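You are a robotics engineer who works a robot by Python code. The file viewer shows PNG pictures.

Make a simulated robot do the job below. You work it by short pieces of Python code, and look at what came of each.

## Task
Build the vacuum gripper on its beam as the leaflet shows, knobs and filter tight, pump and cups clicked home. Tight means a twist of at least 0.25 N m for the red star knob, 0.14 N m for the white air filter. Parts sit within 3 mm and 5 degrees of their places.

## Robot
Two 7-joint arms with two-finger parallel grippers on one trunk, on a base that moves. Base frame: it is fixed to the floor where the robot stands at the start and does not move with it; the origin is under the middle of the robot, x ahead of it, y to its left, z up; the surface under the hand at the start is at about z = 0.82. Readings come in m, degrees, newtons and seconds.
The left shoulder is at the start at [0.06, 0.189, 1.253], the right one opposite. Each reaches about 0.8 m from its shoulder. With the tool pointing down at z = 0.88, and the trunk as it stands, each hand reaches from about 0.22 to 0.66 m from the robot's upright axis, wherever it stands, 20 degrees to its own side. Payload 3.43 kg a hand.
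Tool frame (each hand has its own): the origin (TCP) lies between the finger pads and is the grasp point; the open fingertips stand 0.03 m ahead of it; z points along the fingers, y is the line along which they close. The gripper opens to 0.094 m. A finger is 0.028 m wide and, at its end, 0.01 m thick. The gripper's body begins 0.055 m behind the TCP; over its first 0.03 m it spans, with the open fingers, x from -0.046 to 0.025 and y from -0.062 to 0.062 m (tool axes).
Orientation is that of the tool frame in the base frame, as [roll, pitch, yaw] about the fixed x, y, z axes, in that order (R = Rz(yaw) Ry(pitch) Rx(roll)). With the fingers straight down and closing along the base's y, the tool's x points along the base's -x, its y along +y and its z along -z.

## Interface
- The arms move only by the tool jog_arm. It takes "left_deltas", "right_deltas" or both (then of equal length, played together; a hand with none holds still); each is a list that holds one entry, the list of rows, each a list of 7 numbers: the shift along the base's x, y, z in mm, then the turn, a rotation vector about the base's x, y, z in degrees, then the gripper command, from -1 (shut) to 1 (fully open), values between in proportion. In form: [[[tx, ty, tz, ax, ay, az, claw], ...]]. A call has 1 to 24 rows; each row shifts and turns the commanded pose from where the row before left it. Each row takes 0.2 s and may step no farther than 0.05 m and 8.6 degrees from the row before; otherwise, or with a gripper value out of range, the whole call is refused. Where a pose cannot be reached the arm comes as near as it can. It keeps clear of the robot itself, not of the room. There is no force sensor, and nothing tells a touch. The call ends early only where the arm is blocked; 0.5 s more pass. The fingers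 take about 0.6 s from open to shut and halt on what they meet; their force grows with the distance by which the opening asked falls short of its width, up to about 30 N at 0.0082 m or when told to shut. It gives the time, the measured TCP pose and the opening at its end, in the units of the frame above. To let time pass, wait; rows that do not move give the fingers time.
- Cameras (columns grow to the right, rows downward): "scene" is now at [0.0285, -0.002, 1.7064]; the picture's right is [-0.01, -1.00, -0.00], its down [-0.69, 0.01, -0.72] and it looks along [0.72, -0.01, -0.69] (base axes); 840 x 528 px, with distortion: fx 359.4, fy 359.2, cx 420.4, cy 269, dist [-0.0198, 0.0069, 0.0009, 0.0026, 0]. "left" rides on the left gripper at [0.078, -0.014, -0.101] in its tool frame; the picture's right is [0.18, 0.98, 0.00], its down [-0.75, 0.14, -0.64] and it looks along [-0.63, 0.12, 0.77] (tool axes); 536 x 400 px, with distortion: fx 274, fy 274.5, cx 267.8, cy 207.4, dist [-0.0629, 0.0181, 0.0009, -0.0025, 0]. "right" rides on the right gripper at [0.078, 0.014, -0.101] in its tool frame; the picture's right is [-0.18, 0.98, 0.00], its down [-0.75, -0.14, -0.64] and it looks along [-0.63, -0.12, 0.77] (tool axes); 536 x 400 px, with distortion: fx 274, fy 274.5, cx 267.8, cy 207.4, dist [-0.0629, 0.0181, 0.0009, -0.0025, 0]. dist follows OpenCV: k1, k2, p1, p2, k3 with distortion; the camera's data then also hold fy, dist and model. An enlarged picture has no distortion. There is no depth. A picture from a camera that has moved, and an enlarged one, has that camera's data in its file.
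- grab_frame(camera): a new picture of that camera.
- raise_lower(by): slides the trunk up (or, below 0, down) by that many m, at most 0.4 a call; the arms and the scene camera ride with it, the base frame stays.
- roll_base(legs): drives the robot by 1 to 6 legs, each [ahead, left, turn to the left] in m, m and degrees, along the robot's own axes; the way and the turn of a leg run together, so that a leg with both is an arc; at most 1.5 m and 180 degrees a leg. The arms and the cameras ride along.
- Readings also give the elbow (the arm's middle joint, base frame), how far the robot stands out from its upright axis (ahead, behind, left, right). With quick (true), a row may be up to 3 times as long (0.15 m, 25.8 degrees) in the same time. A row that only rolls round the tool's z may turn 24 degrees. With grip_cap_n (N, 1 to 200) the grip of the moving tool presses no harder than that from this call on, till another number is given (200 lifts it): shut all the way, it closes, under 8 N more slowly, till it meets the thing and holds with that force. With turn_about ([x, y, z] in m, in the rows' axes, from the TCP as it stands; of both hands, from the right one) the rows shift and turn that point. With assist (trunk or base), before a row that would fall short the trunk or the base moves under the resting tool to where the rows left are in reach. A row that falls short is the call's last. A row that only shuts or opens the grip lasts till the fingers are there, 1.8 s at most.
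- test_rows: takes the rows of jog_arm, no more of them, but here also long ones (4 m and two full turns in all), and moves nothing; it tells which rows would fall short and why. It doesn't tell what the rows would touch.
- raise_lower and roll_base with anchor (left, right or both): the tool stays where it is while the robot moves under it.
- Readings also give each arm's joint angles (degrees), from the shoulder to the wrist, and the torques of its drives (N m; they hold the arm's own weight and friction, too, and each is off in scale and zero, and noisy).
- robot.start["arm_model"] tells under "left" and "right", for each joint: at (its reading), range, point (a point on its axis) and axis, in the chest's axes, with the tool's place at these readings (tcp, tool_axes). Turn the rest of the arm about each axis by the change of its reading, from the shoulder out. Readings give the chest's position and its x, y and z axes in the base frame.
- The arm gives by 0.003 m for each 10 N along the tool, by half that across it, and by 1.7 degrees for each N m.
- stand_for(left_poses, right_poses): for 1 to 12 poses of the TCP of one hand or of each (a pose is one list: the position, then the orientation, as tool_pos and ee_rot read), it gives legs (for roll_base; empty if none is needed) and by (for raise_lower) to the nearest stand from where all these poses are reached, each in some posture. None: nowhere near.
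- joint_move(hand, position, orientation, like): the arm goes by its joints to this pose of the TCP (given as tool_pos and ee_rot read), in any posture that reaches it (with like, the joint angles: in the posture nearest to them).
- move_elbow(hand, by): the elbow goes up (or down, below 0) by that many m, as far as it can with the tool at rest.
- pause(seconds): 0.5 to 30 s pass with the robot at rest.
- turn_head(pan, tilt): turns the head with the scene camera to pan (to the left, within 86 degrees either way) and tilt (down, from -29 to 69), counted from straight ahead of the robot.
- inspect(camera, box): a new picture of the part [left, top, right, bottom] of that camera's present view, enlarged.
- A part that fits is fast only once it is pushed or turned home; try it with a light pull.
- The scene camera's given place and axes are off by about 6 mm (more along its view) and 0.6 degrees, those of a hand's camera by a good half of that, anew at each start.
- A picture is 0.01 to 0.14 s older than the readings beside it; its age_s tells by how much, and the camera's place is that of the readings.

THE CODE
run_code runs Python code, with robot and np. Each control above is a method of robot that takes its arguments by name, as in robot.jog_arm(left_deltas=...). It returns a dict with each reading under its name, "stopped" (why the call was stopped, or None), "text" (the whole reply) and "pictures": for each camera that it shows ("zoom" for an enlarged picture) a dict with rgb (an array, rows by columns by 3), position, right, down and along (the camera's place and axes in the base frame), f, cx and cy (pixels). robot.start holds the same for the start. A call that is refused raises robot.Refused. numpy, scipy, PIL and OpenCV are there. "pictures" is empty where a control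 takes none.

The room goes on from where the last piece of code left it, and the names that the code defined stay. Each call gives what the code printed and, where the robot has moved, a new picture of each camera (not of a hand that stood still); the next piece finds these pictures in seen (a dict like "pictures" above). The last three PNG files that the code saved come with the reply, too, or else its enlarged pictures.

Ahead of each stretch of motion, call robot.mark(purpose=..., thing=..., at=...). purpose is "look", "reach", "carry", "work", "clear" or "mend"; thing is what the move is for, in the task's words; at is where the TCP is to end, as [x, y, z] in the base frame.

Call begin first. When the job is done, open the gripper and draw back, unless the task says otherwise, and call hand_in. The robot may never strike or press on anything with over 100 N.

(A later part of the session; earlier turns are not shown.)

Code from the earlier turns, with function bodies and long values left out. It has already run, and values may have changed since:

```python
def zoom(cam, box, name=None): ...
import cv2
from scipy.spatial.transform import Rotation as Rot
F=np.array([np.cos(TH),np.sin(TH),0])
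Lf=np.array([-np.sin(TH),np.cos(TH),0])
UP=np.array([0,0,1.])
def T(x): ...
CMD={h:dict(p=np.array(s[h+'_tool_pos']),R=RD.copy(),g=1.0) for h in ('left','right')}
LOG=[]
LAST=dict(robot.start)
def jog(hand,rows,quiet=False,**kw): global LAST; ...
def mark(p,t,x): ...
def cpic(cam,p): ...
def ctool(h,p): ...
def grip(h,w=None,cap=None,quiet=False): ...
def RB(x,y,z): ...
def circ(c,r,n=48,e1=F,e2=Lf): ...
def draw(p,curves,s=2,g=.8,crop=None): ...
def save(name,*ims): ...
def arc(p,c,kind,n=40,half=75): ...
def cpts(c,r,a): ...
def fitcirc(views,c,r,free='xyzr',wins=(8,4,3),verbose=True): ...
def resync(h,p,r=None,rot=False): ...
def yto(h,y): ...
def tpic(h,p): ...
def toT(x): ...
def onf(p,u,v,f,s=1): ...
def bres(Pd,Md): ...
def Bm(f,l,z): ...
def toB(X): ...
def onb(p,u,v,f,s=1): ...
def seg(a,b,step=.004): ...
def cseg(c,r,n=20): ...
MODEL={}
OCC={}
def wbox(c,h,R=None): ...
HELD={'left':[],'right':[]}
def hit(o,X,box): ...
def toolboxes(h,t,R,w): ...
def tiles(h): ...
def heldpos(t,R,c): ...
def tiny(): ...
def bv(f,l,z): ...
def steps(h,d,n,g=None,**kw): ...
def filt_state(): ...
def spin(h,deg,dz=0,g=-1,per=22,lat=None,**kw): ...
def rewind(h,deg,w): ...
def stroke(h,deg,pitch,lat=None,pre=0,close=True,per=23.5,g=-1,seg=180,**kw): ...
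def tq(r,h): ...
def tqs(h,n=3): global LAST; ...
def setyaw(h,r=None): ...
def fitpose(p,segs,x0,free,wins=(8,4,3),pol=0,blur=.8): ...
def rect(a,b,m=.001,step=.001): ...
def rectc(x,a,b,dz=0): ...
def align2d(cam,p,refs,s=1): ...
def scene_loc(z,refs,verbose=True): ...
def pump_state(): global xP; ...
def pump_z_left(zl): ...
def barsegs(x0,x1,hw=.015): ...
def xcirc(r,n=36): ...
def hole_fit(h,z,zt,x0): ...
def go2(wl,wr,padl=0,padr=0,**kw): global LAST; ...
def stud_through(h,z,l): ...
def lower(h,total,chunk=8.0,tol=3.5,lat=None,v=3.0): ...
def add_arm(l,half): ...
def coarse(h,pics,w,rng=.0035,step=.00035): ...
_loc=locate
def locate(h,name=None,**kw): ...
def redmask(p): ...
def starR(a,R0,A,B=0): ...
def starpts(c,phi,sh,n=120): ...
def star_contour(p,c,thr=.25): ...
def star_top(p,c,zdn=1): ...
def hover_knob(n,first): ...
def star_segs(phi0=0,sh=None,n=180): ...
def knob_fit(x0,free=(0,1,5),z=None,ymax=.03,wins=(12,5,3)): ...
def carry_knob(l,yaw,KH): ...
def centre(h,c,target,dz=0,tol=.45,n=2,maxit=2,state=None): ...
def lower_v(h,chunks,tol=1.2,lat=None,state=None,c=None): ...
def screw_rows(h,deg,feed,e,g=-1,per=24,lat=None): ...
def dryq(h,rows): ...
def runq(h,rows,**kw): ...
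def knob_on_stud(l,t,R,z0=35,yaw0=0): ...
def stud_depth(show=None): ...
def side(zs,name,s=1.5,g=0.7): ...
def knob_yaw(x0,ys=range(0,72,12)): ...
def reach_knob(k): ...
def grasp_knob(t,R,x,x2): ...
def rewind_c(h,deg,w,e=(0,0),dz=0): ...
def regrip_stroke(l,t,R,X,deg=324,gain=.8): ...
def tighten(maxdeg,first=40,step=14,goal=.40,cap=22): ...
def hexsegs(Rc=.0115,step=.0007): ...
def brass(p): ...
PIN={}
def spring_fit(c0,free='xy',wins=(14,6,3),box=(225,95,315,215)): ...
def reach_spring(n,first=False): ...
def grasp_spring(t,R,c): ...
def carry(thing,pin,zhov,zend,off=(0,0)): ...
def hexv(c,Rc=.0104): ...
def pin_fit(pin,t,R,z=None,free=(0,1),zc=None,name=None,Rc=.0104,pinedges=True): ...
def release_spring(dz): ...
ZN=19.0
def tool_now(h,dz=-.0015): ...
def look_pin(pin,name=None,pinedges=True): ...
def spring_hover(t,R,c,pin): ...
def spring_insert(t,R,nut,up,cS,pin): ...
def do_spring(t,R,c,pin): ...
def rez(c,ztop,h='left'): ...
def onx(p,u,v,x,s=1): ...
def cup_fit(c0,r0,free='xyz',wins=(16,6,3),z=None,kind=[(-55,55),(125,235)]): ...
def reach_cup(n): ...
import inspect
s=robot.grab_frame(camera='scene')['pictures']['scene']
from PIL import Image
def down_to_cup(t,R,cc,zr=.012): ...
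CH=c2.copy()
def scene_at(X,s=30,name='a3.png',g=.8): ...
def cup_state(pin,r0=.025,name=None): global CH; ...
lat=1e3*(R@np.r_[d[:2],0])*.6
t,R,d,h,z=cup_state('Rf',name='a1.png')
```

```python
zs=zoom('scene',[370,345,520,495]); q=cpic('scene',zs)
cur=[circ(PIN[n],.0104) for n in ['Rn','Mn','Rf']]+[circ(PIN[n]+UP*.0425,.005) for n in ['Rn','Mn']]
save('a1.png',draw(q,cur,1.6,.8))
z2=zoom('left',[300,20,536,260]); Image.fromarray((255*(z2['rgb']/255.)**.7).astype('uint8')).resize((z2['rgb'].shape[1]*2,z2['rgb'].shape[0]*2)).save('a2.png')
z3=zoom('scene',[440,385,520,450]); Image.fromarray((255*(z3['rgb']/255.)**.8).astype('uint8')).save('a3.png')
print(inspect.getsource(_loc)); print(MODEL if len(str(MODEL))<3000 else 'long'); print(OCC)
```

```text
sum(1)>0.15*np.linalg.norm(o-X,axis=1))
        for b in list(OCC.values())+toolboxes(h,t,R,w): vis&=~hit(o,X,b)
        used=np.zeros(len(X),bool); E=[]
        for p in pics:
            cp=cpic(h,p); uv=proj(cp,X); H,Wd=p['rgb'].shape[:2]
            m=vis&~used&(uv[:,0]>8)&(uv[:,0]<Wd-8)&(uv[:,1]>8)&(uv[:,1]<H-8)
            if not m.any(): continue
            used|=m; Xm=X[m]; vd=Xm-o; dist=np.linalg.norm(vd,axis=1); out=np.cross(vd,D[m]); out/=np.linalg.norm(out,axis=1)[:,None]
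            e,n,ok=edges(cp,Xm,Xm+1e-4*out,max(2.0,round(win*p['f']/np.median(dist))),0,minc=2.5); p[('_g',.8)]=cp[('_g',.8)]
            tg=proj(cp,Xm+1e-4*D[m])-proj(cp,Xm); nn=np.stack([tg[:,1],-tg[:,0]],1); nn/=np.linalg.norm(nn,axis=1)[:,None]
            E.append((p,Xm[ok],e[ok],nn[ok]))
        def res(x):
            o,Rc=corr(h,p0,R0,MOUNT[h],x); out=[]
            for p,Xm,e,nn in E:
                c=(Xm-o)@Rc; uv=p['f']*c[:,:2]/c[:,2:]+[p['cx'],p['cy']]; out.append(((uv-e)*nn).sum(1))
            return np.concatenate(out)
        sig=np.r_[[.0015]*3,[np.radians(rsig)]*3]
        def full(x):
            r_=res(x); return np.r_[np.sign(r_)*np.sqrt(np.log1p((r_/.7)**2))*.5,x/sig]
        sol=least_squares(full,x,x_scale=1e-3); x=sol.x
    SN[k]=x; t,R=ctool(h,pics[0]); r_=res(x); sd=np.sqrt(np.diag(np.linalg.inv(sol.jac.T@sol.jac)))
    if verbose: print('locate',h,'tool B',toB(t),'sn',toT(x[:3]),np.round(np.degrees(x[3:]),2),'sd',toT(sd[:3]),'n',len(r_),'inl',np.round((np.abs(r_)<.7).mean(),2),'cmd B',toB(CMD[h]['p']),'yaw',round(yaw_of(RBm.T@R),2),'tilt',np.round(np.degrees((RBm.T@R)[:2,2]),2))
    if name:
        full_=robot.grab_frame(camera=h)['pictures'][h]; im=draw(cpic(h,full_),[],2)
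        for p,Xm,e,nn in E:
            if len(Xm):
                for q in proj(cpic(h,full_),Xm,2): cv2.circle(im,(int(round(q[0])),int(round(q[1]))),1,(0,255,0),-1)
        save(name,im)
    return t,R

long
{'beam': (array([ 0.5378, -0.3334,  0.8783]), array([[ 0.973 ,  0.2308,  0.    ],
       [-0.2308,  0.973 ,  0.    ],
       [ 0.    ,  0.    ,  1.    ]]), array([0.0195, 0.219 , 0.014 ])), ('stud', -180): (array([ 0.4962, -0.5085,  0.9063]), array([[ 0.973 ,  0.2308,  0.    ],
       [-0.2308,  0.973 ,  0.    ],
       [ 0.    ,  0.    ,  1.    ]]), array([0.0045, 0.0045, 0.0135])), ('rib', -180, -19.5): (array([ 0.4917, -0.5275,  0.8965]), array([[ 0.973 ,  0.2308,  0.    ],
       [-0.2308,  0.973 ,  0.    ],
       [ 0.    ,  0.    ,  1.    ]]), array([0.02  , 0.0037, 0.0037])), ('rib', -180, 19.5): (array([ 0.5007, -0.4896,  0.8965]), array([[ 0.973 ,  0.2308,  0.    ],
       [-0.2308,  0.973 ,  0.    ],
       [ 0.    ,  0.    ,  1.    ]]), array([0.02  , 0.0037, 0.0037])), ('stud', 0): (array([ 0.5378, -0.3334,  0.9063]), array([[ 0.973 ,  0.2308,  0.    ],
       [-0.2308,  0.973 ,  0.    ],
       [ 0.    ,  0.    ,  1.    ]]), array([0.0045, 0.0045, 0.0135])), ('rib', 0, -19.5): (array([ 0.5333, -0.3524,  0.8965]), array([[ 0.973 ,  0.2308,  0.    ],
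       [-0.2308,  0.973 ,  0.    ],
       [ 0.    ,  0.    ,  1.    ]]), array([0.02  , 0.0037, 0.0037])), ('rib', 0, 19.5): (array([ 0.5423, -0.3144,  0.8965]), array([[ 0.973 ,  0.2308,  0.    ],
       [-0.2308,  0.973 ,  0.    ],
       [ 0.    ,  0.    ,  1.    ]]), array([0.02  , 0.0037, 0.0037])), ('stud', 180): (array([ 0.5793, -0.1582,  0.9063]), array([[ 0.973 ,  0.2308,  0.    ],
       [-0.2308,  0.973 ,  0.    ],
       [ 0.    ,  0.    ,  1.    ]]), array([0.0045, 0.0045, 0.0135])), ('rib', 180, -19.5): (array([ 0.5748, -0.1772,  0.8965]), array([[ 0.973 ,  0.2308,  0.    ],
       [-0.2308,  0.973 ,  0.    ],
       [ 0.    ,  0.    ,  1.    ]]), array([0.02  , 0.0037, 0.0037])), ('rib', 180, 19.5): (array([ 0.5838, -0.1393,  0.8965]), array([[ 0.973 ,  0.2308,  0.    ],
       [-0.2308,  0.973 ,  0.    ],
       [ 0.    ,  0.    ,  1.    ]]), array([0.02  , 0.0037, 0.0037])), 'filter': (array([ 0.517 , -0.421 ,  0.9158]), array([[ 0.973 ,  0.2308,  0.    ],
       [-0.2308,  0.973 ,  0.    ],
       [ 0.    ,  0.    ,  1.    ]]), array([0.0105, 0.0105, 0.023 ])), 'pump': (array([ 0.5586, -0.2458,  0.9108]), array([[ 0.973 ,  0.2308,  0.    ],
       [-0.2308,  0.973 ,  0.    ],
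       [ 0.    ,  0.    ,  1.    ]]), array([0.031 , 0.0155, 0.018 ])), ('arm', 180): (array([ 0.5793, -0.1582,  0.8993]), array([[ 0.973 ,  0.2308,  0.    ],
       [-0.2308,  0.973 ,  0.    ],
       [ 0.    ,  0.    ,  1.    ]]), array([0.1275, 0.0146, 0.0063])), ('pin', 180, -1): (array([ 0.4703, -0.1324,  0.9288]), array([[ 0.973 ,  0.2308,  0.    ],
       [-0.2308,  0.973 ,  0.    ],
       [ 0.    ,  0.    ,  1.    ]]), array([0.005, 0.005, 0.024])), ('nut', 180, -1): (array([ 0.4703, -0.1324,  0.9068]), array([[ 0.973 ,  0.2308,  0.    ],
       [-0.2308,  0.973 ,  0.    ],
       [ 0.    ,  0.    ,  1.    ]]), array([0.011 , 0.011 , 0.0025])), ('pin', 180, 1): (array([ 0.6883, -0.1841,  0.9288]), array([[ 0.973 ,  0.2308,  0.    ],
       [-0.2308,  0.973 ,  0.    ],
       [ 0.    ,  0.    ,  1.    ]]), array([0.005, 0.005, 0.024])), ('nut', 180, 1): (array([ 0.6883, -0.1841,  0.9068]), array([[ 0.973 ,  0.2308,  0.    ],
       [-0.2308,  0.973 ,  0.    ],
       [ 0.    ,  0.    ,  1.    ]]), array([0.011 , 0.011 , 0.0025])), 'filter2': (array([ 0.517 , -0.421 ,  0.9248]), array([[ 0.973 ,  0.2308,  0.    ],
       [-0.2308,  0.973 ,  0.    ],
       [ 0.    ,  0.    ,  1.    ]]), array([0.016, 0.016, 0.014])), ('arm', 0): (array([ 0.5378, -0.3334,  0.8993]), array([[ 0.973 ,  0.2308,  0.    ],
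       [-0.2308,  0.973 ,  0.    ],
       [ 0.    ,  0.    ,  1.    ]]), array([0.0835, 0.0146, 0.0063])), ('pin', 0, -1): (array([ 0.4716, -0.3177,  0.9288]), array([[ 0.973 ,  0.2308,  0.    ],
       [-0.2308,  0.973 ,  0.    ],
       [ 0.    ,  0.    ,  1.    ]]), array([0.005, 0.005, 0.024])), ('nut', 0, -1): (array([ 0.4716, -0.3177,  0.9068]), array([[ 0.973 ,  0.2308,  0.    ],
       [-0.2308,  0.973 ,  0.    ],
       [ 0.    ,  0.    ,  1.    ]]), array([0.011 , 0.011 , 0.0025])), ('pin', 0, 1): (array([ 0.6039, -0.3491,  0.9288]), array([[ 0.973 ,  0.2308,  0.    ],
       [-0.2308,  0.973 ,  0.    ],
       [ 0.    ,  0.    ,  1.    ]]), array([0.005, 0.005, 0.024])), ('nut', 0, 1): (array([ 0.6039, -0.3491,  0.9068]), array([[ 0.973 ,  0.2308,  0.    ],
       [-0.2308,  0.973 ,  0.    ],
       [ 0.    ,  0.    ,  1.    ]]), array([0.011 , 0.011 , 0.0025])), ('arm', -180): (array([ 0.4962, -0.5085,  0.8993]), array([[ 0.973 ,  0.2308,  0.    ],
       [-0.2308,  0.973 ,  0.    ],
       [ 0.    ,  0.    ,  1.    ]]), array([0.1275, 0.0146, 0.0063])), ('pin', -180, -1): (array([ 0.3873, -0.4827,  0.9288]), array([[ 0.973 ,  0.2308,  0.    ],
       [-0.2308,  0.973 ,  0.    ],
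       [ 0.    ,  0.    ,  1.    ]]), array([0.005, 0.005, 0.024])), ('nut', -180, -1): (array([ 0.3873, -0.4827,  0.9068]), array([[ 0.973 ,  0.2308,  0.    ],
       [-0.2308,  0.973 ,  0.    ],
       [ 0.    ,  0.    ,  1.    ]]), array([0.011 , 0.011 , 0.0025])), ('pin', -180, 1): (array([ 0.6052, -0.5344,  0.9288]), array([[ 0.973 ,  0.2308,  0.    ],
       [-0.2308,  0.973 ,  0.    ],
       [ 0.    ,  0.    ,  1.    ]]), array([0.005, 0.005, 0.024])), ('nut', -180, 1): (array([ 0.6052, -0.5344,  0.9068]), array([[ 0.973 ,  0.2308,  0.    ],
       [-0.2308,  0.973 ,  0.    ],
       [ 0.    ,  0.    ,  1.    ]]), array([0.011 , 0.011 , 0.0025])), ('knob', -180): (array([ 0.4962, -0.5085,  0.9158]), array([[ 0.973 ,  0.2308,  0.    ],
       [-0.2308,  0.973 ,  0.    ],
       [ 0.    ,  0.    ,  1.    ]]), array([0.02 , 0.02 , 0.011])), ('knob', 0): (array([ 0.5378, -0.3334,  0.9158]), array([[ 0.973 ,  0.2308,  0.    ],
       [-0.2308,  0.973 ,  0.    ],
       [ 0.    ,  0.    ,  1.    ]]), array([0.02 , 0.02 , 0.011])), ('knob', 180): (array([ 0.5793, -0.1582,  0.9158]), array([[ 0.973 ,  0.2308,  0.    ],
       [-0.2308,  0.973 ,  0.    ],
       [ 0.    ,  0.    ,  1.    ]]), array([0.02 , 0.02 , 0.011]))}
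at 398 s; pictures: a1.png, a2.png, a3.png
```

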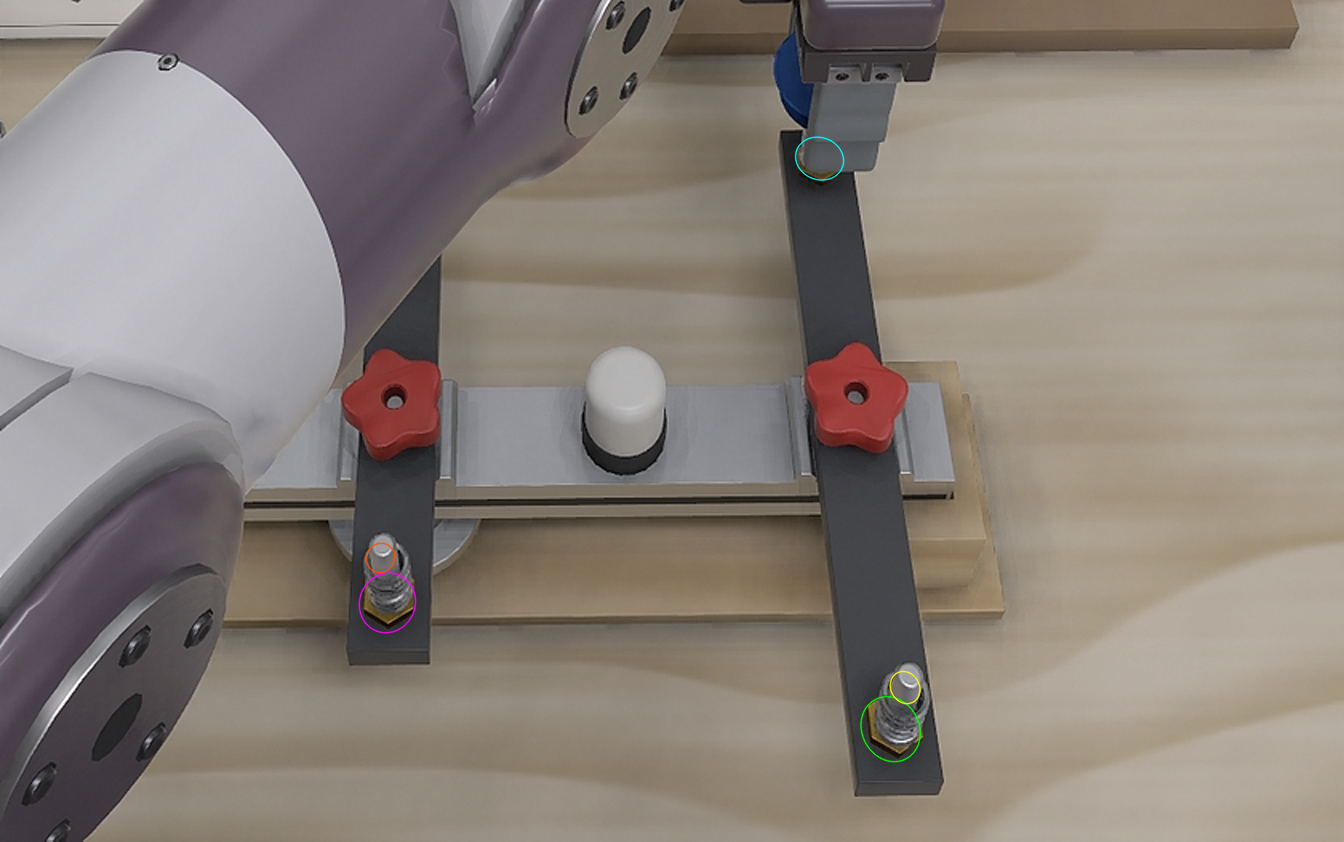

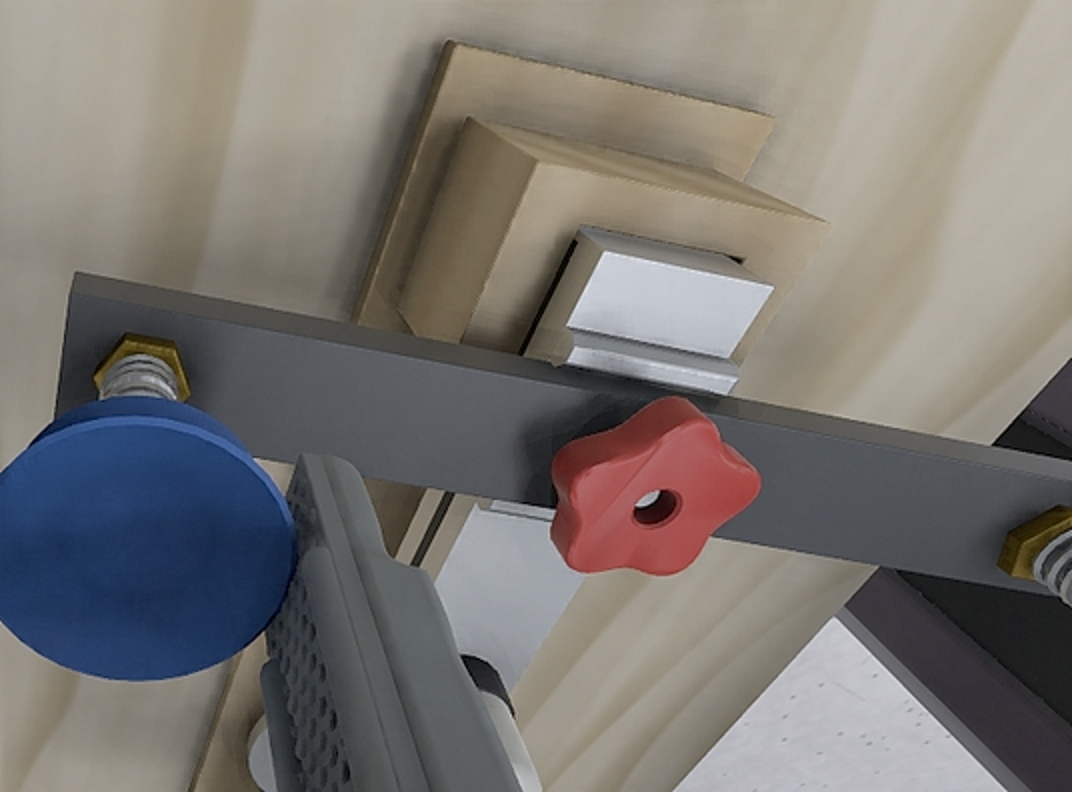

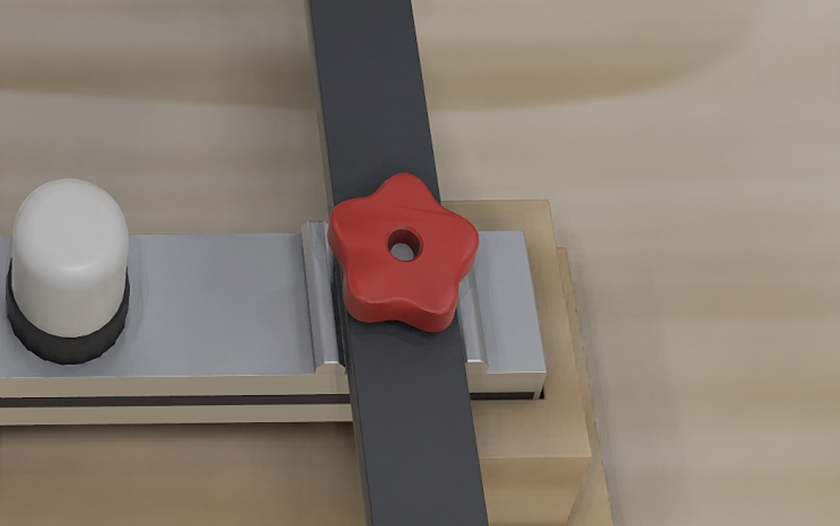

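```python
print([list(l['r'].get('pictures',{}).keys()) for l in LOG[-6:]])
s2=robot.grab_frame(camera='scene')['pictures']['scene']
for k in ['position','along']: print(k,s[k],s2[k])
def shift(a,b,box):
    x0,y0,x1,y1=box; A=cv2.cvtColor(a['rgb'][y0:y1,x0:x1],cv2.COLOR_RGB2GRAY).astype('f4'); B=cv2.cvtColor(b['rgb'][y0:y1,x0:x1],cv2.COLOR_RGB2GRAY).astype('f4')
    M=np.eye(2,3,dtype='f4'); _,M=cv2.findTransformECC(A,B,M,cv2.MOTION_TRANSLATION); return M[:,2].round(2)
for n,b in dict(Rn=(470,455,500,495),Mn=(380,435,410,470),filt=(422,403,450,435),knobR=(465,405,492,430),stand=(492,435,512,462),leaf=(598,235,700,280),pump=(556,320,620,460),block=(525,325,565,360)).items():
    try: print(n,shift(s,s2,b))
    except Exception as e: print(n,'fail')
A=Image.fromarray(s['rgb'][390:500,370:520]).resize((900,660),Image.BICUBIC); B=Image.fromarray(s2['rgb'][390:500,370:520]).resize((900,660),Image.BICUBIC)
C=Image.new('RGB',(1800,660)); C.paste(A,(0,0)); C.paste(B,(900,0)); C.save('a1.png')
```

```text
[[], [], [], [], [], []]
position [ 0.1866 -0.3066  1.7025] [ 0.1861 -0.3073  1.7041]
along [ 0.7015 -0.1748 -0.6909] [ 0.7018 -0.1744 -0.6907]
Rn [-0.18 -1.45]
Mn [-0.38 -0.46]
filt [-0.14 -0.09]
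knobR [-0.37 -0.23]
stand [-0.99  0.3 ]
leaf [-0.39  0.36]
pump [-0.33  0.32]
block [-0.19  0.34]
at 398 s; pictures: a1.png
```

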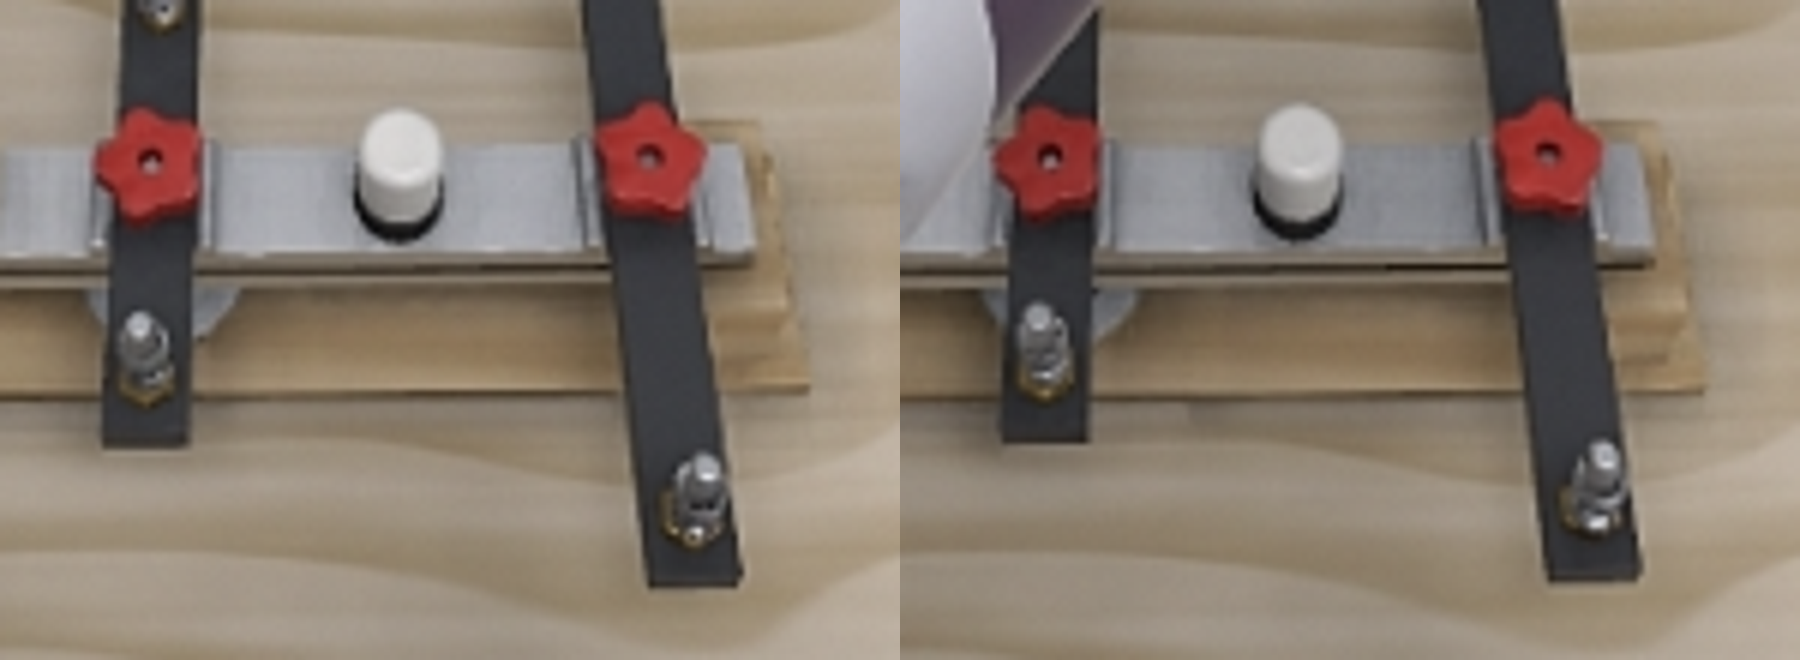

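```python
am=robot.start['arm_model']['left']; print(type(am), str(am)[:1500]); print([k for k in LAST.keys()])
print(LAST['text'][:1500])
```

```text
<class 'dict'> {'at': [-6.53, 9.43, 16.03, 114.52, 0.05, 39.96, 6.48], 'range': [[-129.0, 129.0], [-18.0, 155.0], [-26.0, 95.0], [2.0, 147.0], [-164.0, 164.0], [-115.0, 55.0], [-172.0, 172.0]], 'point': [[0.0587, 0.1897, -0.0997], [0.0586, 0.1898, 0.0003], [0.0843, 0.187, 0.157], [0.1831, 0.1758, 0.2855], [0.2648, 0.1664, 0.2416], [0.3824, 0.1528, 0.1009], [0.3826, 0.1527, 0.0309]], 'axis': [[-0.0011, 0.0008, 1.0], [0.1137, 0.9935, -0.0007], [0.1137, 0.9935, -0.0007], [0.1137, 0.9935, -0.0007], [-0.6396, 0.0737, 0.7651], [0.113, 0.9936, -0.0012], [-0.0019, 0.0015, 1.0]], 'slides': [False, False, False, False, False, False, False], 'tcp': [0.3828, 0.1525, -0.1041], 'tool_axes': [[-1.0, 0.0002, -0.0019], [0.0002, 1.0, -0.0015], [0.0019, -0.0015, -1.0]]}
['stopped', 'text', 'time', 'left_tool_pos', 'left_ee_rot', 'left_width', 'left_joint angles', 'left_joint torques', 'left_elbow', 'right_tool_pos', 'right_ee_rot', 'right_width', 'right_joint angles', 'right_joint torques', 'right_elbow', "left joints allow a turn about the tool's z of", 'trunk travel left (down, up)', 'robot x, y, heading', 'stands out', 'chest position', 'chest axes', 'head pan, tilt', 'pictures']
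time: 397.9
left_tool_pos: [0.609, -0.535, 0.9861]
left_ee_rot: [179.8, -0.1, -103.3]
left_width: 0.0483
left_joint angles: [-35.8, 58.9, 19.6, 49.3, 0.4, 52.4, 125.8]
left_joint torques: [-2.15, -7.84, -4.35, -2.26, 0.65, -0.35, 0.01]
left_elbow: [0.4563, -0.3541, 1.3305]
right_tool_pos: [0.3818, -0.7944, 1.0997]
right_ee_rot: [-179.9, 0.1, 130.8]
right_width: 0.0799
right_joint angles: [41.3, 19.5, 17.7, 107.3, -0.3, 35.5, -5.4]
right_joint torques: [0.76, -8.01, -6.62, -2.97, -0.06, 0.07, -0.17]
right_elbow: [0.2764, -0.6434, 1.5054]
left joints allow a turn about the tool's z of: [290.0, -40.0]
trunk travel left (down, up): [-0.823, 0.167]
robot x, y, heading: [0.1587, -0.3011, -13.3]
stands out: [0.548, 0.251, 0.28, 0.483]
chest position: [0.1599, -0.2998, 1.2501]
chest axes: [[0.9723, -0.2336, -0.0013], [0.2336, 0.9723, 0.0006], [0.0011, -0.0009, 1.0]]
head pan, tilt: [-0.5, 43.6]
at 398 s; pictures: none, as the robot has not moved
```

```python
def jac(h,r):
    am=robot.start['arm_model'][h]; q=np.radians(np.array(r[h+'_joint angles'])-am['at']); Rc=np.array(r['chest axes']).T; pc=np.array(r['chest position'])
    Rm=np.eye(3); tm=np.zeros(3); P=[];A=[]
    for i in range(7):
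        p_=Rm@np.array(am['point'][i])+tm; a_=Rm@np.array(am['axis'][i]); P.append(p_);A.append(a_)
        Ri=Rot.from_rotvec(a_*q[i]).as_matrix(); Rm=Ri@Rm; tm=Ri@(tm-p_)+p_
    tcp=Rm@np.array(am['tcp'])+tm
    J=np.array([np.r_[Rc@np.cross(a_,tcp-p_),Rc@a_] for p_,a_ in zip(P,A)])
    return J,Rc@tcp+pc
def wrench(h,r,r0,sigM=.5):
    """force ON the environment by the hand (table axes f,l,z)"""
    J,_=jac(h,r); dt=np.array(r[h+'_joint torques'])-np.array(r0[h+'_joint torques'])
    sg=np.array([.4,.4,.4,.3,.1,.1,.06]); A=np.vstack([J/sg[:,None],np.c_[np.zeros((3,3)),np.eye(3)/sigM]]); x=np.linalg.lstsq(A,np.r_[dt/sg,0,0,0],rcond=None)[0]
    M=np.array([F,Lf,UP]); return (M@x[:3]).round(1),(M@x[3:]).round(2)
print(jac('left',LAST)[1])
r0=LOG[-5]['r']
for l in LOG[-6:]: print(l['r']['time'],l['r']['left_joint torques'],wrench('left',l['r'],r0))
```

```text
[ 0.6076 -0.5337  0.9867]
394.2 [0.42, -12.68, -8.43, -5.38, 0.13, -0.13, 0.02] (array([-0.1,  0.9,  0.3]), array([-0.25,  0.03, -0.05]))
394.9 [0.05, -12.44, -8.5, -5.43, 0.08, -0.13, 0.07] (array([0., 0., 0.]), array([0., 0., 0.]))
395.7 [-0.29, -11.06, -8.03, -5.29, 0.27, -0.3, 0.06] (array([ 1.2, -1.7, -2.8]), array([ 0.05,  0.24, -0.01]))
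396.4 [0.43, -11.96, -8.62, -5.76, 0.18, -0.25, 0.0] (array([ 2.1, -0.7, -1. ]), array([-0.07,  0.41, -0.07]))
397.3 [-0.23, -9.95, -6.6, -3.97, 0.22, -0.23, 0.02] (array([-1.1,  0.2, -4.9]), array([-0.26, -0.17, -0.05]))
397.9 [-2.15, -7.84, -4.35, -2.26, 0.65, -0.35, 0.01] (array([-5.4, -1. , -9.4]), array([-0.51, -0.77, -0.05]))
at 398 s; pictures: none, as the robot has not moved
```

```python
rp=LAST
r=steps('left',[0,0,8.],3)
t,R,d,h,z=cup_state('Rf',name='a1.png'); print(wrench('left',r,r0))
s3=robot.grab_frame(camera='scene')['pictures']['scene']
BOX=dict(Rn=(470,455,500,495),Mn=(380,435,410,470),filt=(422,403,450,435),knobR=(465,405,492,430),leaf=(598,235,700,280),block=(525,325,565,360))
for n,b in BOX.items(): print(n,shift(s,s3,b))
```

```text
t 398.8 stopped None
left pos [ 0.6067 -0.535   0.9874] T [ 0.7135 -0.3811  0.9874] err mm [ 0.3 -2.7  0.6] rot err [-0.33 -0.54  0.12] w 0.0481
   q [-36.1, 57.0, 20.7, 51.0, -0.4, 50.6, 126.7] tq [-1.53, -12.73, -8.67, -5.6, 0.66, -0.18, 0.03]
held [-0.43 -0.06 11.8 ] nut [ 0.54  1.52 74.88] pin-cup [0.95 0.82] rim over nut 63.1 TCP B [ 114.27 -179.85   94.21]
(array([-1.7, -2.5,  0.4]), array([-0.14,  0.08, -0.04]))
Rn [-0.34 -0.34]
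Mn [-0.6  -0.02]
filt [-0.36  0.34]
knobR [-0.46  0.23]
leaf [-0.33  0.18]
block [-0.17  0.32]
at 399 s; pictures: scene, a2.png, a1.png
```

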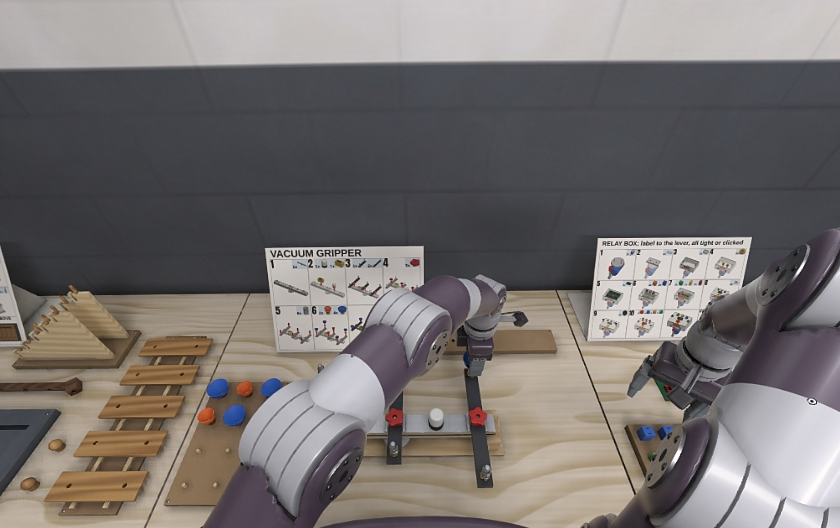

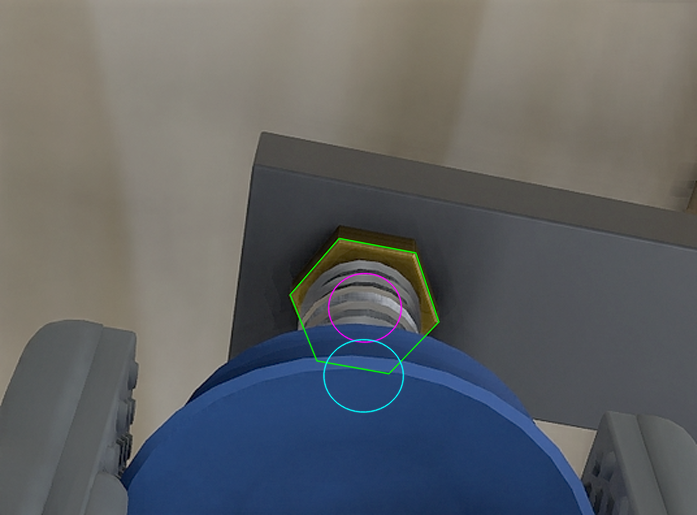

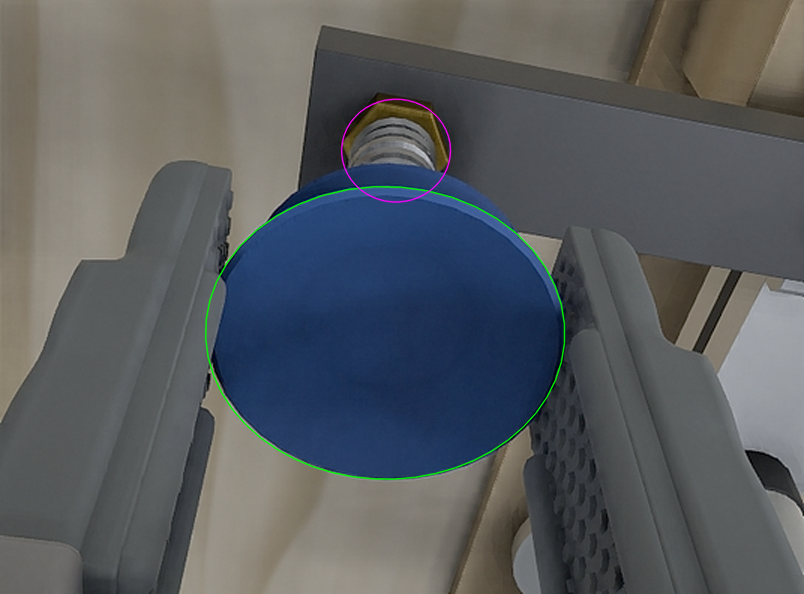

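```python
r=steps('left',[0,0,3.],1)
t,R,d,h,z=cup_state('Rf',name='a1.png'); print(wrench('left',r,r0),'coax h',round(1e3*(h+d[0]/.445),1))
s3=robot.grab_frame(camera='scene')['pictures']['scene']
for n,b in BOX.items(): print(n,shift(s,s3,b))
```

```text
t 399.3 stopped None
left pos [ 0.6062 -0.5338  0.9894] T [ 0.7127 -0.38    0.9894] err mm [-0.2 -1.5 -0.4] rot err [-0.18 -0.78  0.02] w 0.0481
   q [-36.2, 56.6, 20.9, 51.3, -0.6, 50.4, 126.9] tq [-0.77, -14.13, -10.32, -6.91, 0.54, -0.3, 0.0]
held [-0.52  0.01 12.02] nut [ 0.42  1.37 75.52] pin-cup [0.9  0.59] rim over nut 63.5 TCP B [ 112.81 -179.15   95.16]
(array([ 1.3, -2.9,  2.9]), array([-0.02,  0.49, -0.06])) coax h 65.5
Rn [-0.43 -0.03]
Mn [-0.7   0.16]
filt [-0.4  0.5]
knobR [-0.55  0.38]
leaf [-0.36  0.16]
block [-0.22  0.3 ]
at 399 s; pictures: scene, a2.png, a1.png
```

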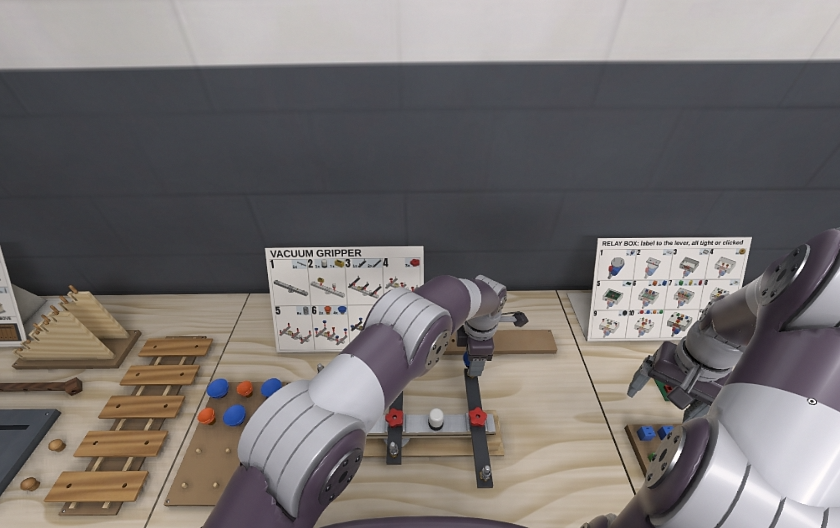

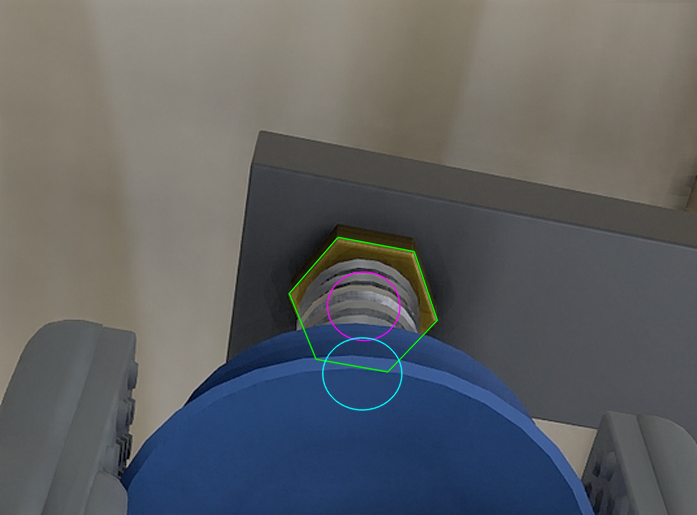

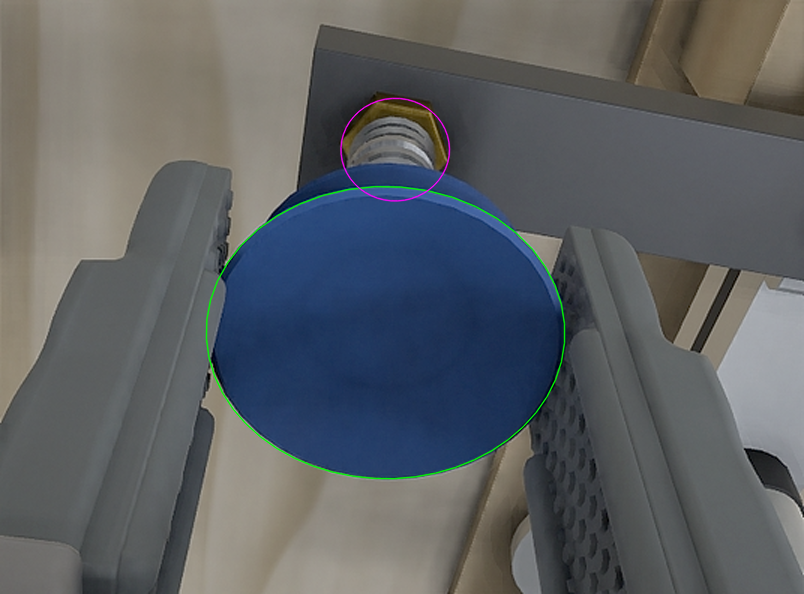

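```python
zs=scene_at(PIN['Rf']+UP*.035,s=14,name='a3.png',g=.6)
print(HELD.get('left'))
HELD['left']=[]
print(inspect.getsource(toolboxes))
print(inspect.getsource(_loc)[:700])
```

```text
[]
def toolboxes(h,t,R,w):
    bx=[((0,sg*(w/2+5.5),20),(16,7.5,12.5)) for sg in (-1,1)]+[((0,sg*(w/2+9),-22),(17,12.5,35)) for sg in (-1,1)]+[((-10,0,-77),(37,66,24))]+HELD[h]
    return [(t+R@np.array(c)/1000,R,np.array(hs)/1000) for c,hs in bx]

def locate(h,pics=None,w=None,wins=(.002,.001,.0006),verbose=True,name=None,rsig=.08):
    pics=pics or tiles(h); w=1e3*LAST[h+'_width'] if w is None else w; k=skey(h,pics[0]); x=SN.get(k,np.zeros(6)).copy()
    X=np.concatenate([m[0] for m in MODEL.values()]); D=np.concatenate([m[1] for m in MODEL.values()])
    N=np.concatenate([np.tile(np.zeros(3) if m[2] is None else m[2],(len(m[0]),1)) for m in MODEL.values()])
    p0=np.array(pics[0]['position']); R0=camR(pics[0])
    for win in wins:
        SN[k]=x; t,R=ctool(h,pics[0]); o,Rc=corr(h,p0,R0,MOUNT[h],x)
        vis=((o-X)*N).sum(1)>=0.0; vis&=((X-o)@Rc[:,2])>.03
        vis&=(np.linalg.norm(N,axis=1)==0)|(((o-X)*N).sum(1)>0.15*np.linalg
at 399 s; pictures: a3.png
```

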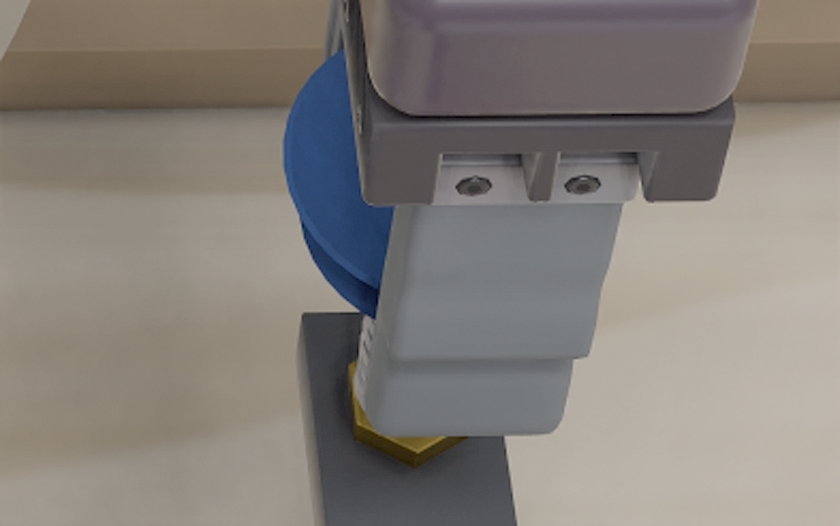

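```python
HELD['left']=[((0,0,18),(26,26,8))]
t,R=locate('left',name='a1.png',rsig=.5)
print('rim B',toB(heldpos(t,R,CH)), 'PIN',toB(PIN['Rf']), 'ZN',ZN)
# rim pose with tilt free
z=zoom('left',[195,110,340,240]); tp=tpic('left',z)
```

```text
locate left tool B [ 112.52 -179.15   95.65] sn [-0.72  0.22 -0.91] [-0.1  -0.17 -0.1 ] sd [0.84 1.03 1.12] n 49 inl 0.88 cmd B [ 112.68 -177.74   97.  ] yaw 90.07 tilt [ 0.89 -0.02]
rim B [ 112.7  -178.64   83.64] PIN [ 112.74 -179.     18.  ] ZN 19.0
at 399 s; pictures: a1.png
```

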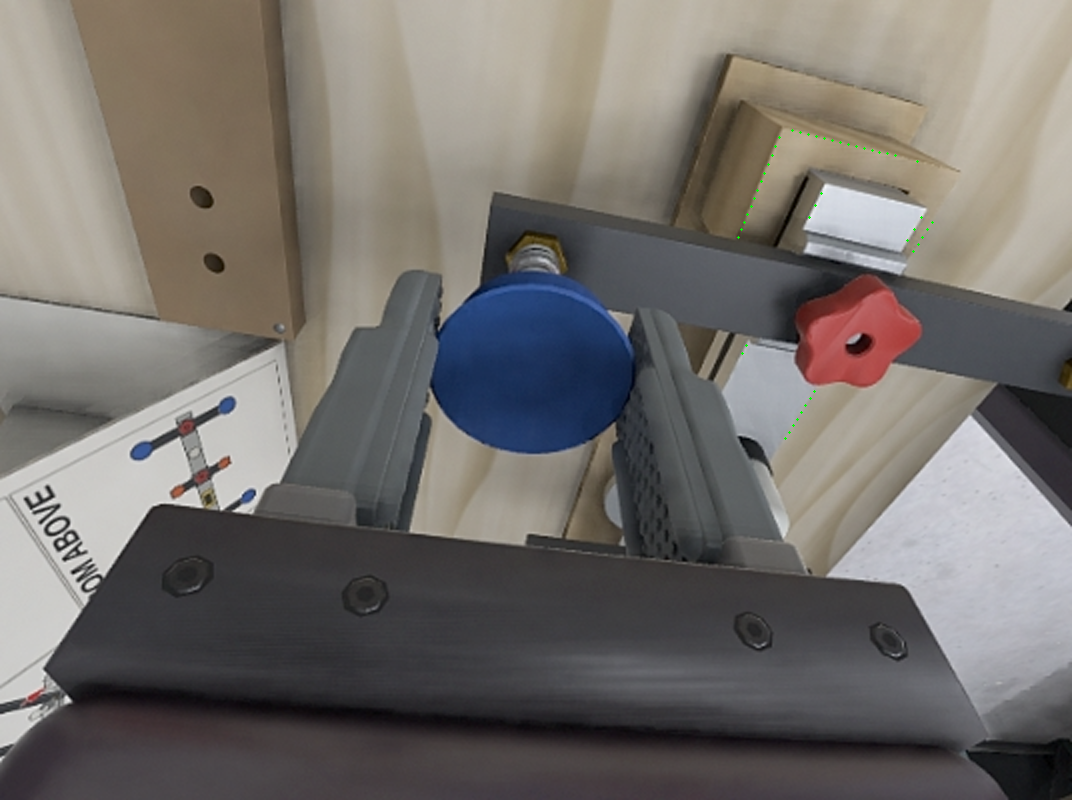

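```python
r=steps('left',[0,0,3.],1)
t,R,d,h,z=cup_state('Rf',name='a1.png'); print(wrench('left',r,r0),'coax h',round(1e3*(h+d[0]/.445),1))
s3=robot.grab_frame(camera='scene')['pictures']['scene']
for n,b in BOX.items(): print(n,shift(s,s3,b))
```

```text
t 399.8 stopped None
left pos [ 0.6051 -0.5338  0.9904] T [ 0.7117 -0.3803  0.9904] err mm [-1.3 -1.5 -2.4] rot err [-0.09 -0.39  0.02] w 0.049
   q [-36.2, 56.5, 20.9, 51.4, -0.4, 50.8, 126.7] tq [-0.26, -15.78, -11.72, -7.95, 0.36, -0.2, 0.03]
held [-0.62  0.09 12.52] nut [ 0.69  0.52 75.41] pin-cup [ 1.16 -0.03] rim over nut 62.9 TCP B [ 112.1 -178.5   94.9]
(array([ 2.7, -2.7,  6.4]), array([ 0.19,  0.68, -0.03])) coax h 65.5
Rn [-0.58  0.44]
Mn [-0.76  0.41]
filt [-0.5   0.64]
knobR [-0.65  0.52]
leaf [-0.42  0.1 ]
block [-0.32  0.3 ]
at 400 s; pictures: scene, a2.png, a1.png
```

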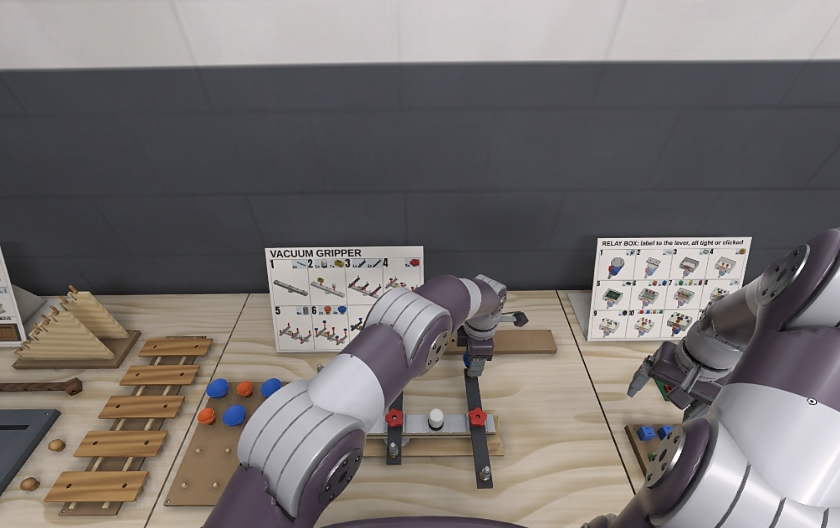

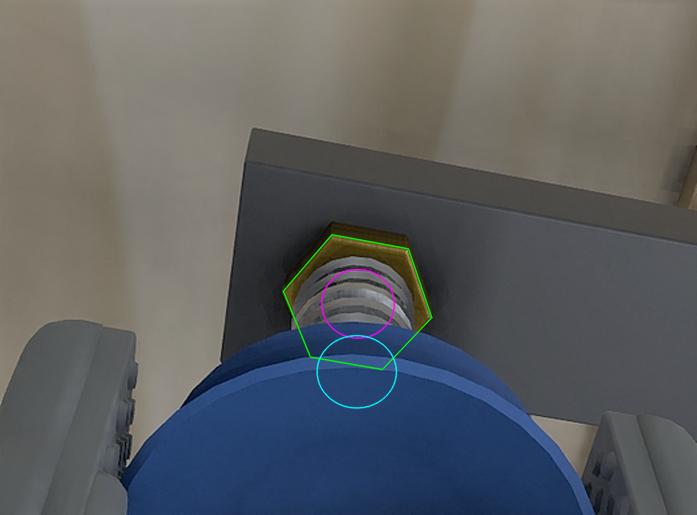

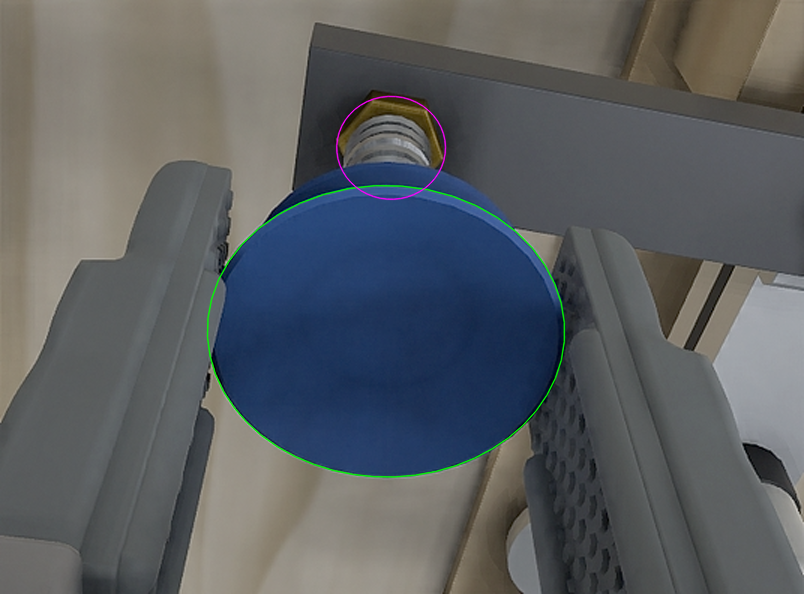

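```python
HELD['left']=[]
mark('clear','blue cup',CMD['left']['p']+UP*.04); r=grip('left',.061,quiet=True)
t,R,c,c2,z,r0c=reach_cup('cB2')
save('a1.png',draw(tpic('left',z),[circ(c2,r0c)],1.3,.7))
zs=scene_at(PIN['Rf']+UP*.04,s=22,name='a3.png',g=.7)
s3=robot.grab_frame(camera='scene')['pictures']['scene']
for n,b in BOX.items(): print(n,shift(s,s3,b))
```

```text
t 404.8 stopped None
left pos [ 0.7149 -0.0511  0.906 ] T [0.7075 0.1147 0.906 ] err mm [ 1.2 -2.2  0. ] rot err [0.02 0.1  0.04] w 0.0615
   q [23.3, 52.7, 32.6, 63.1, -0.2, 31.6, 67.1] tq [0.63, -11.25, -7.34, -3.7, 0.07, -0.11, 0.03]
expected [-1.43  0.7  38.53] found [-1.05  0.23 38.53] by size [-2.27  0.54 40.02]
Rn [-0.01  0.26]
Mn [0.11 0.41]
filt [0.08 0.5 ]
knobR [0.08 0.43]
leaf [-0.14  0.37]
block [-0.04  0.36]
at 405 s; pictures: scene, left, a1.png, a3.png
```

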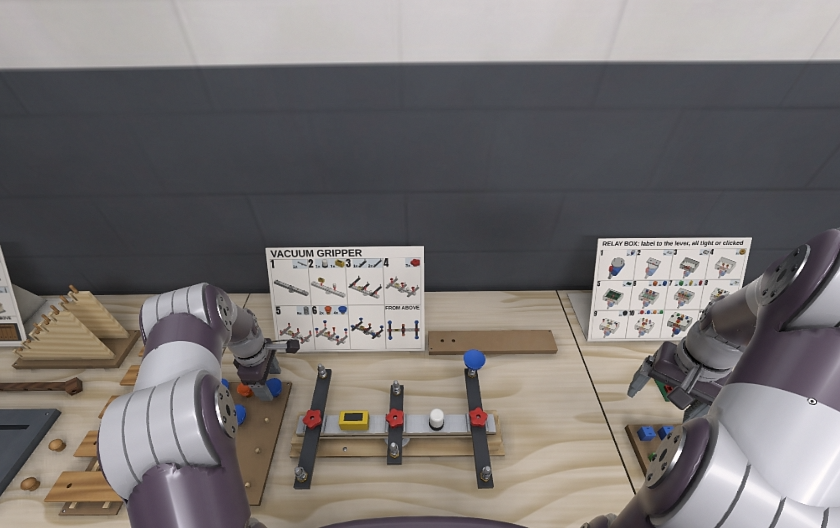

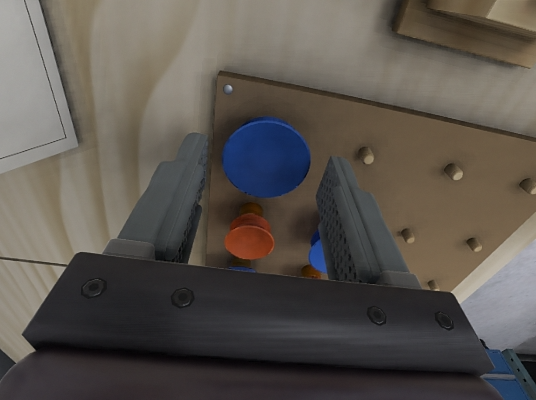

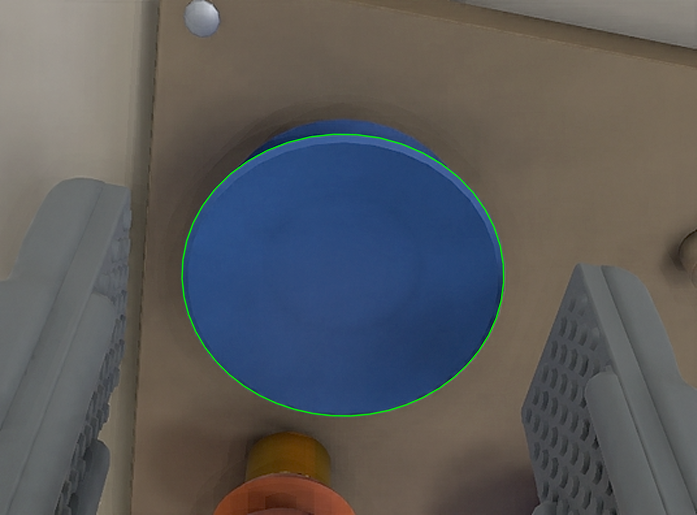

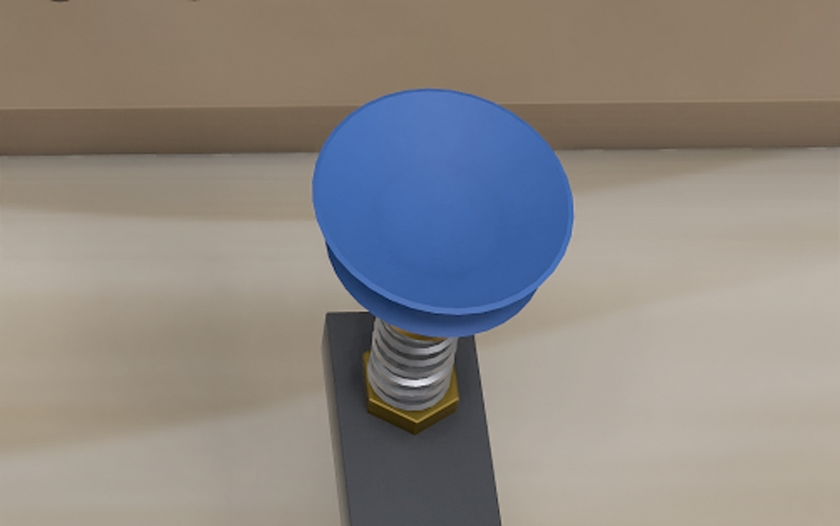

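```python
r=down_to_cup(t,R,(c+c2)/2)
t,R=tool_now('left',-.001)
c,c2,z=cup_fit(np.array([0,0,.013]),.025,kind=None,z=zoom('left',[180,90,360,260])); print(T(t),toT(c),toT(c2))
if abs(c2[1])<.0018 and abs(c2[0])<.004:
    r=grip('left',cap=25)
    c,c2,z=cup_fit(c2*[1,0,1],.025,z=zoom('left',[180,90,360,260])); print('held',toT(c2)); CH=c2.copy()
save('a1.png',draw(tpic('left',z),[circ(c2,.025)],1.3,.7))
```

```text
t 406.0 stopped None
left pos [ 0.7137 -0.0476  0.8802] T [0.7055 0.1179 0.8802] err mm [-0.4  1.2  2.3] rot err [ 0.02  0.1  -0.1 ] w 0.0615
   q [23.7, 57.1, 32.4, 60.4, -0.2, 30.2, 66.7] tq [0.54, -11.16, -7.3, -3.87, 0.1, -0.08, 0.01]
[0.7056 0.1172 0.8795] [ 1.82 -1.23 13.  ] [ 0.34 -0.89 14.48]
t 406.8 stopped None
left pos [ 0.7137 -0.0476  0.8804] T [0.7055 0.1179 0.8804] err mm [-0.4  1.2  2.5] rot err [ 0.19  0.37 -0.2 ] w 0.0482
   q [23.6, 57.1, 32.3, 60.3, -0.3, 30.4, 66.9] tq [0.37, -11.36, -7.49, -3.98, 0.05, 0.03, 0.07]
held [ 0.35  0.13 14.58]
at 407 s; pictures: scene, left, a1.png
```

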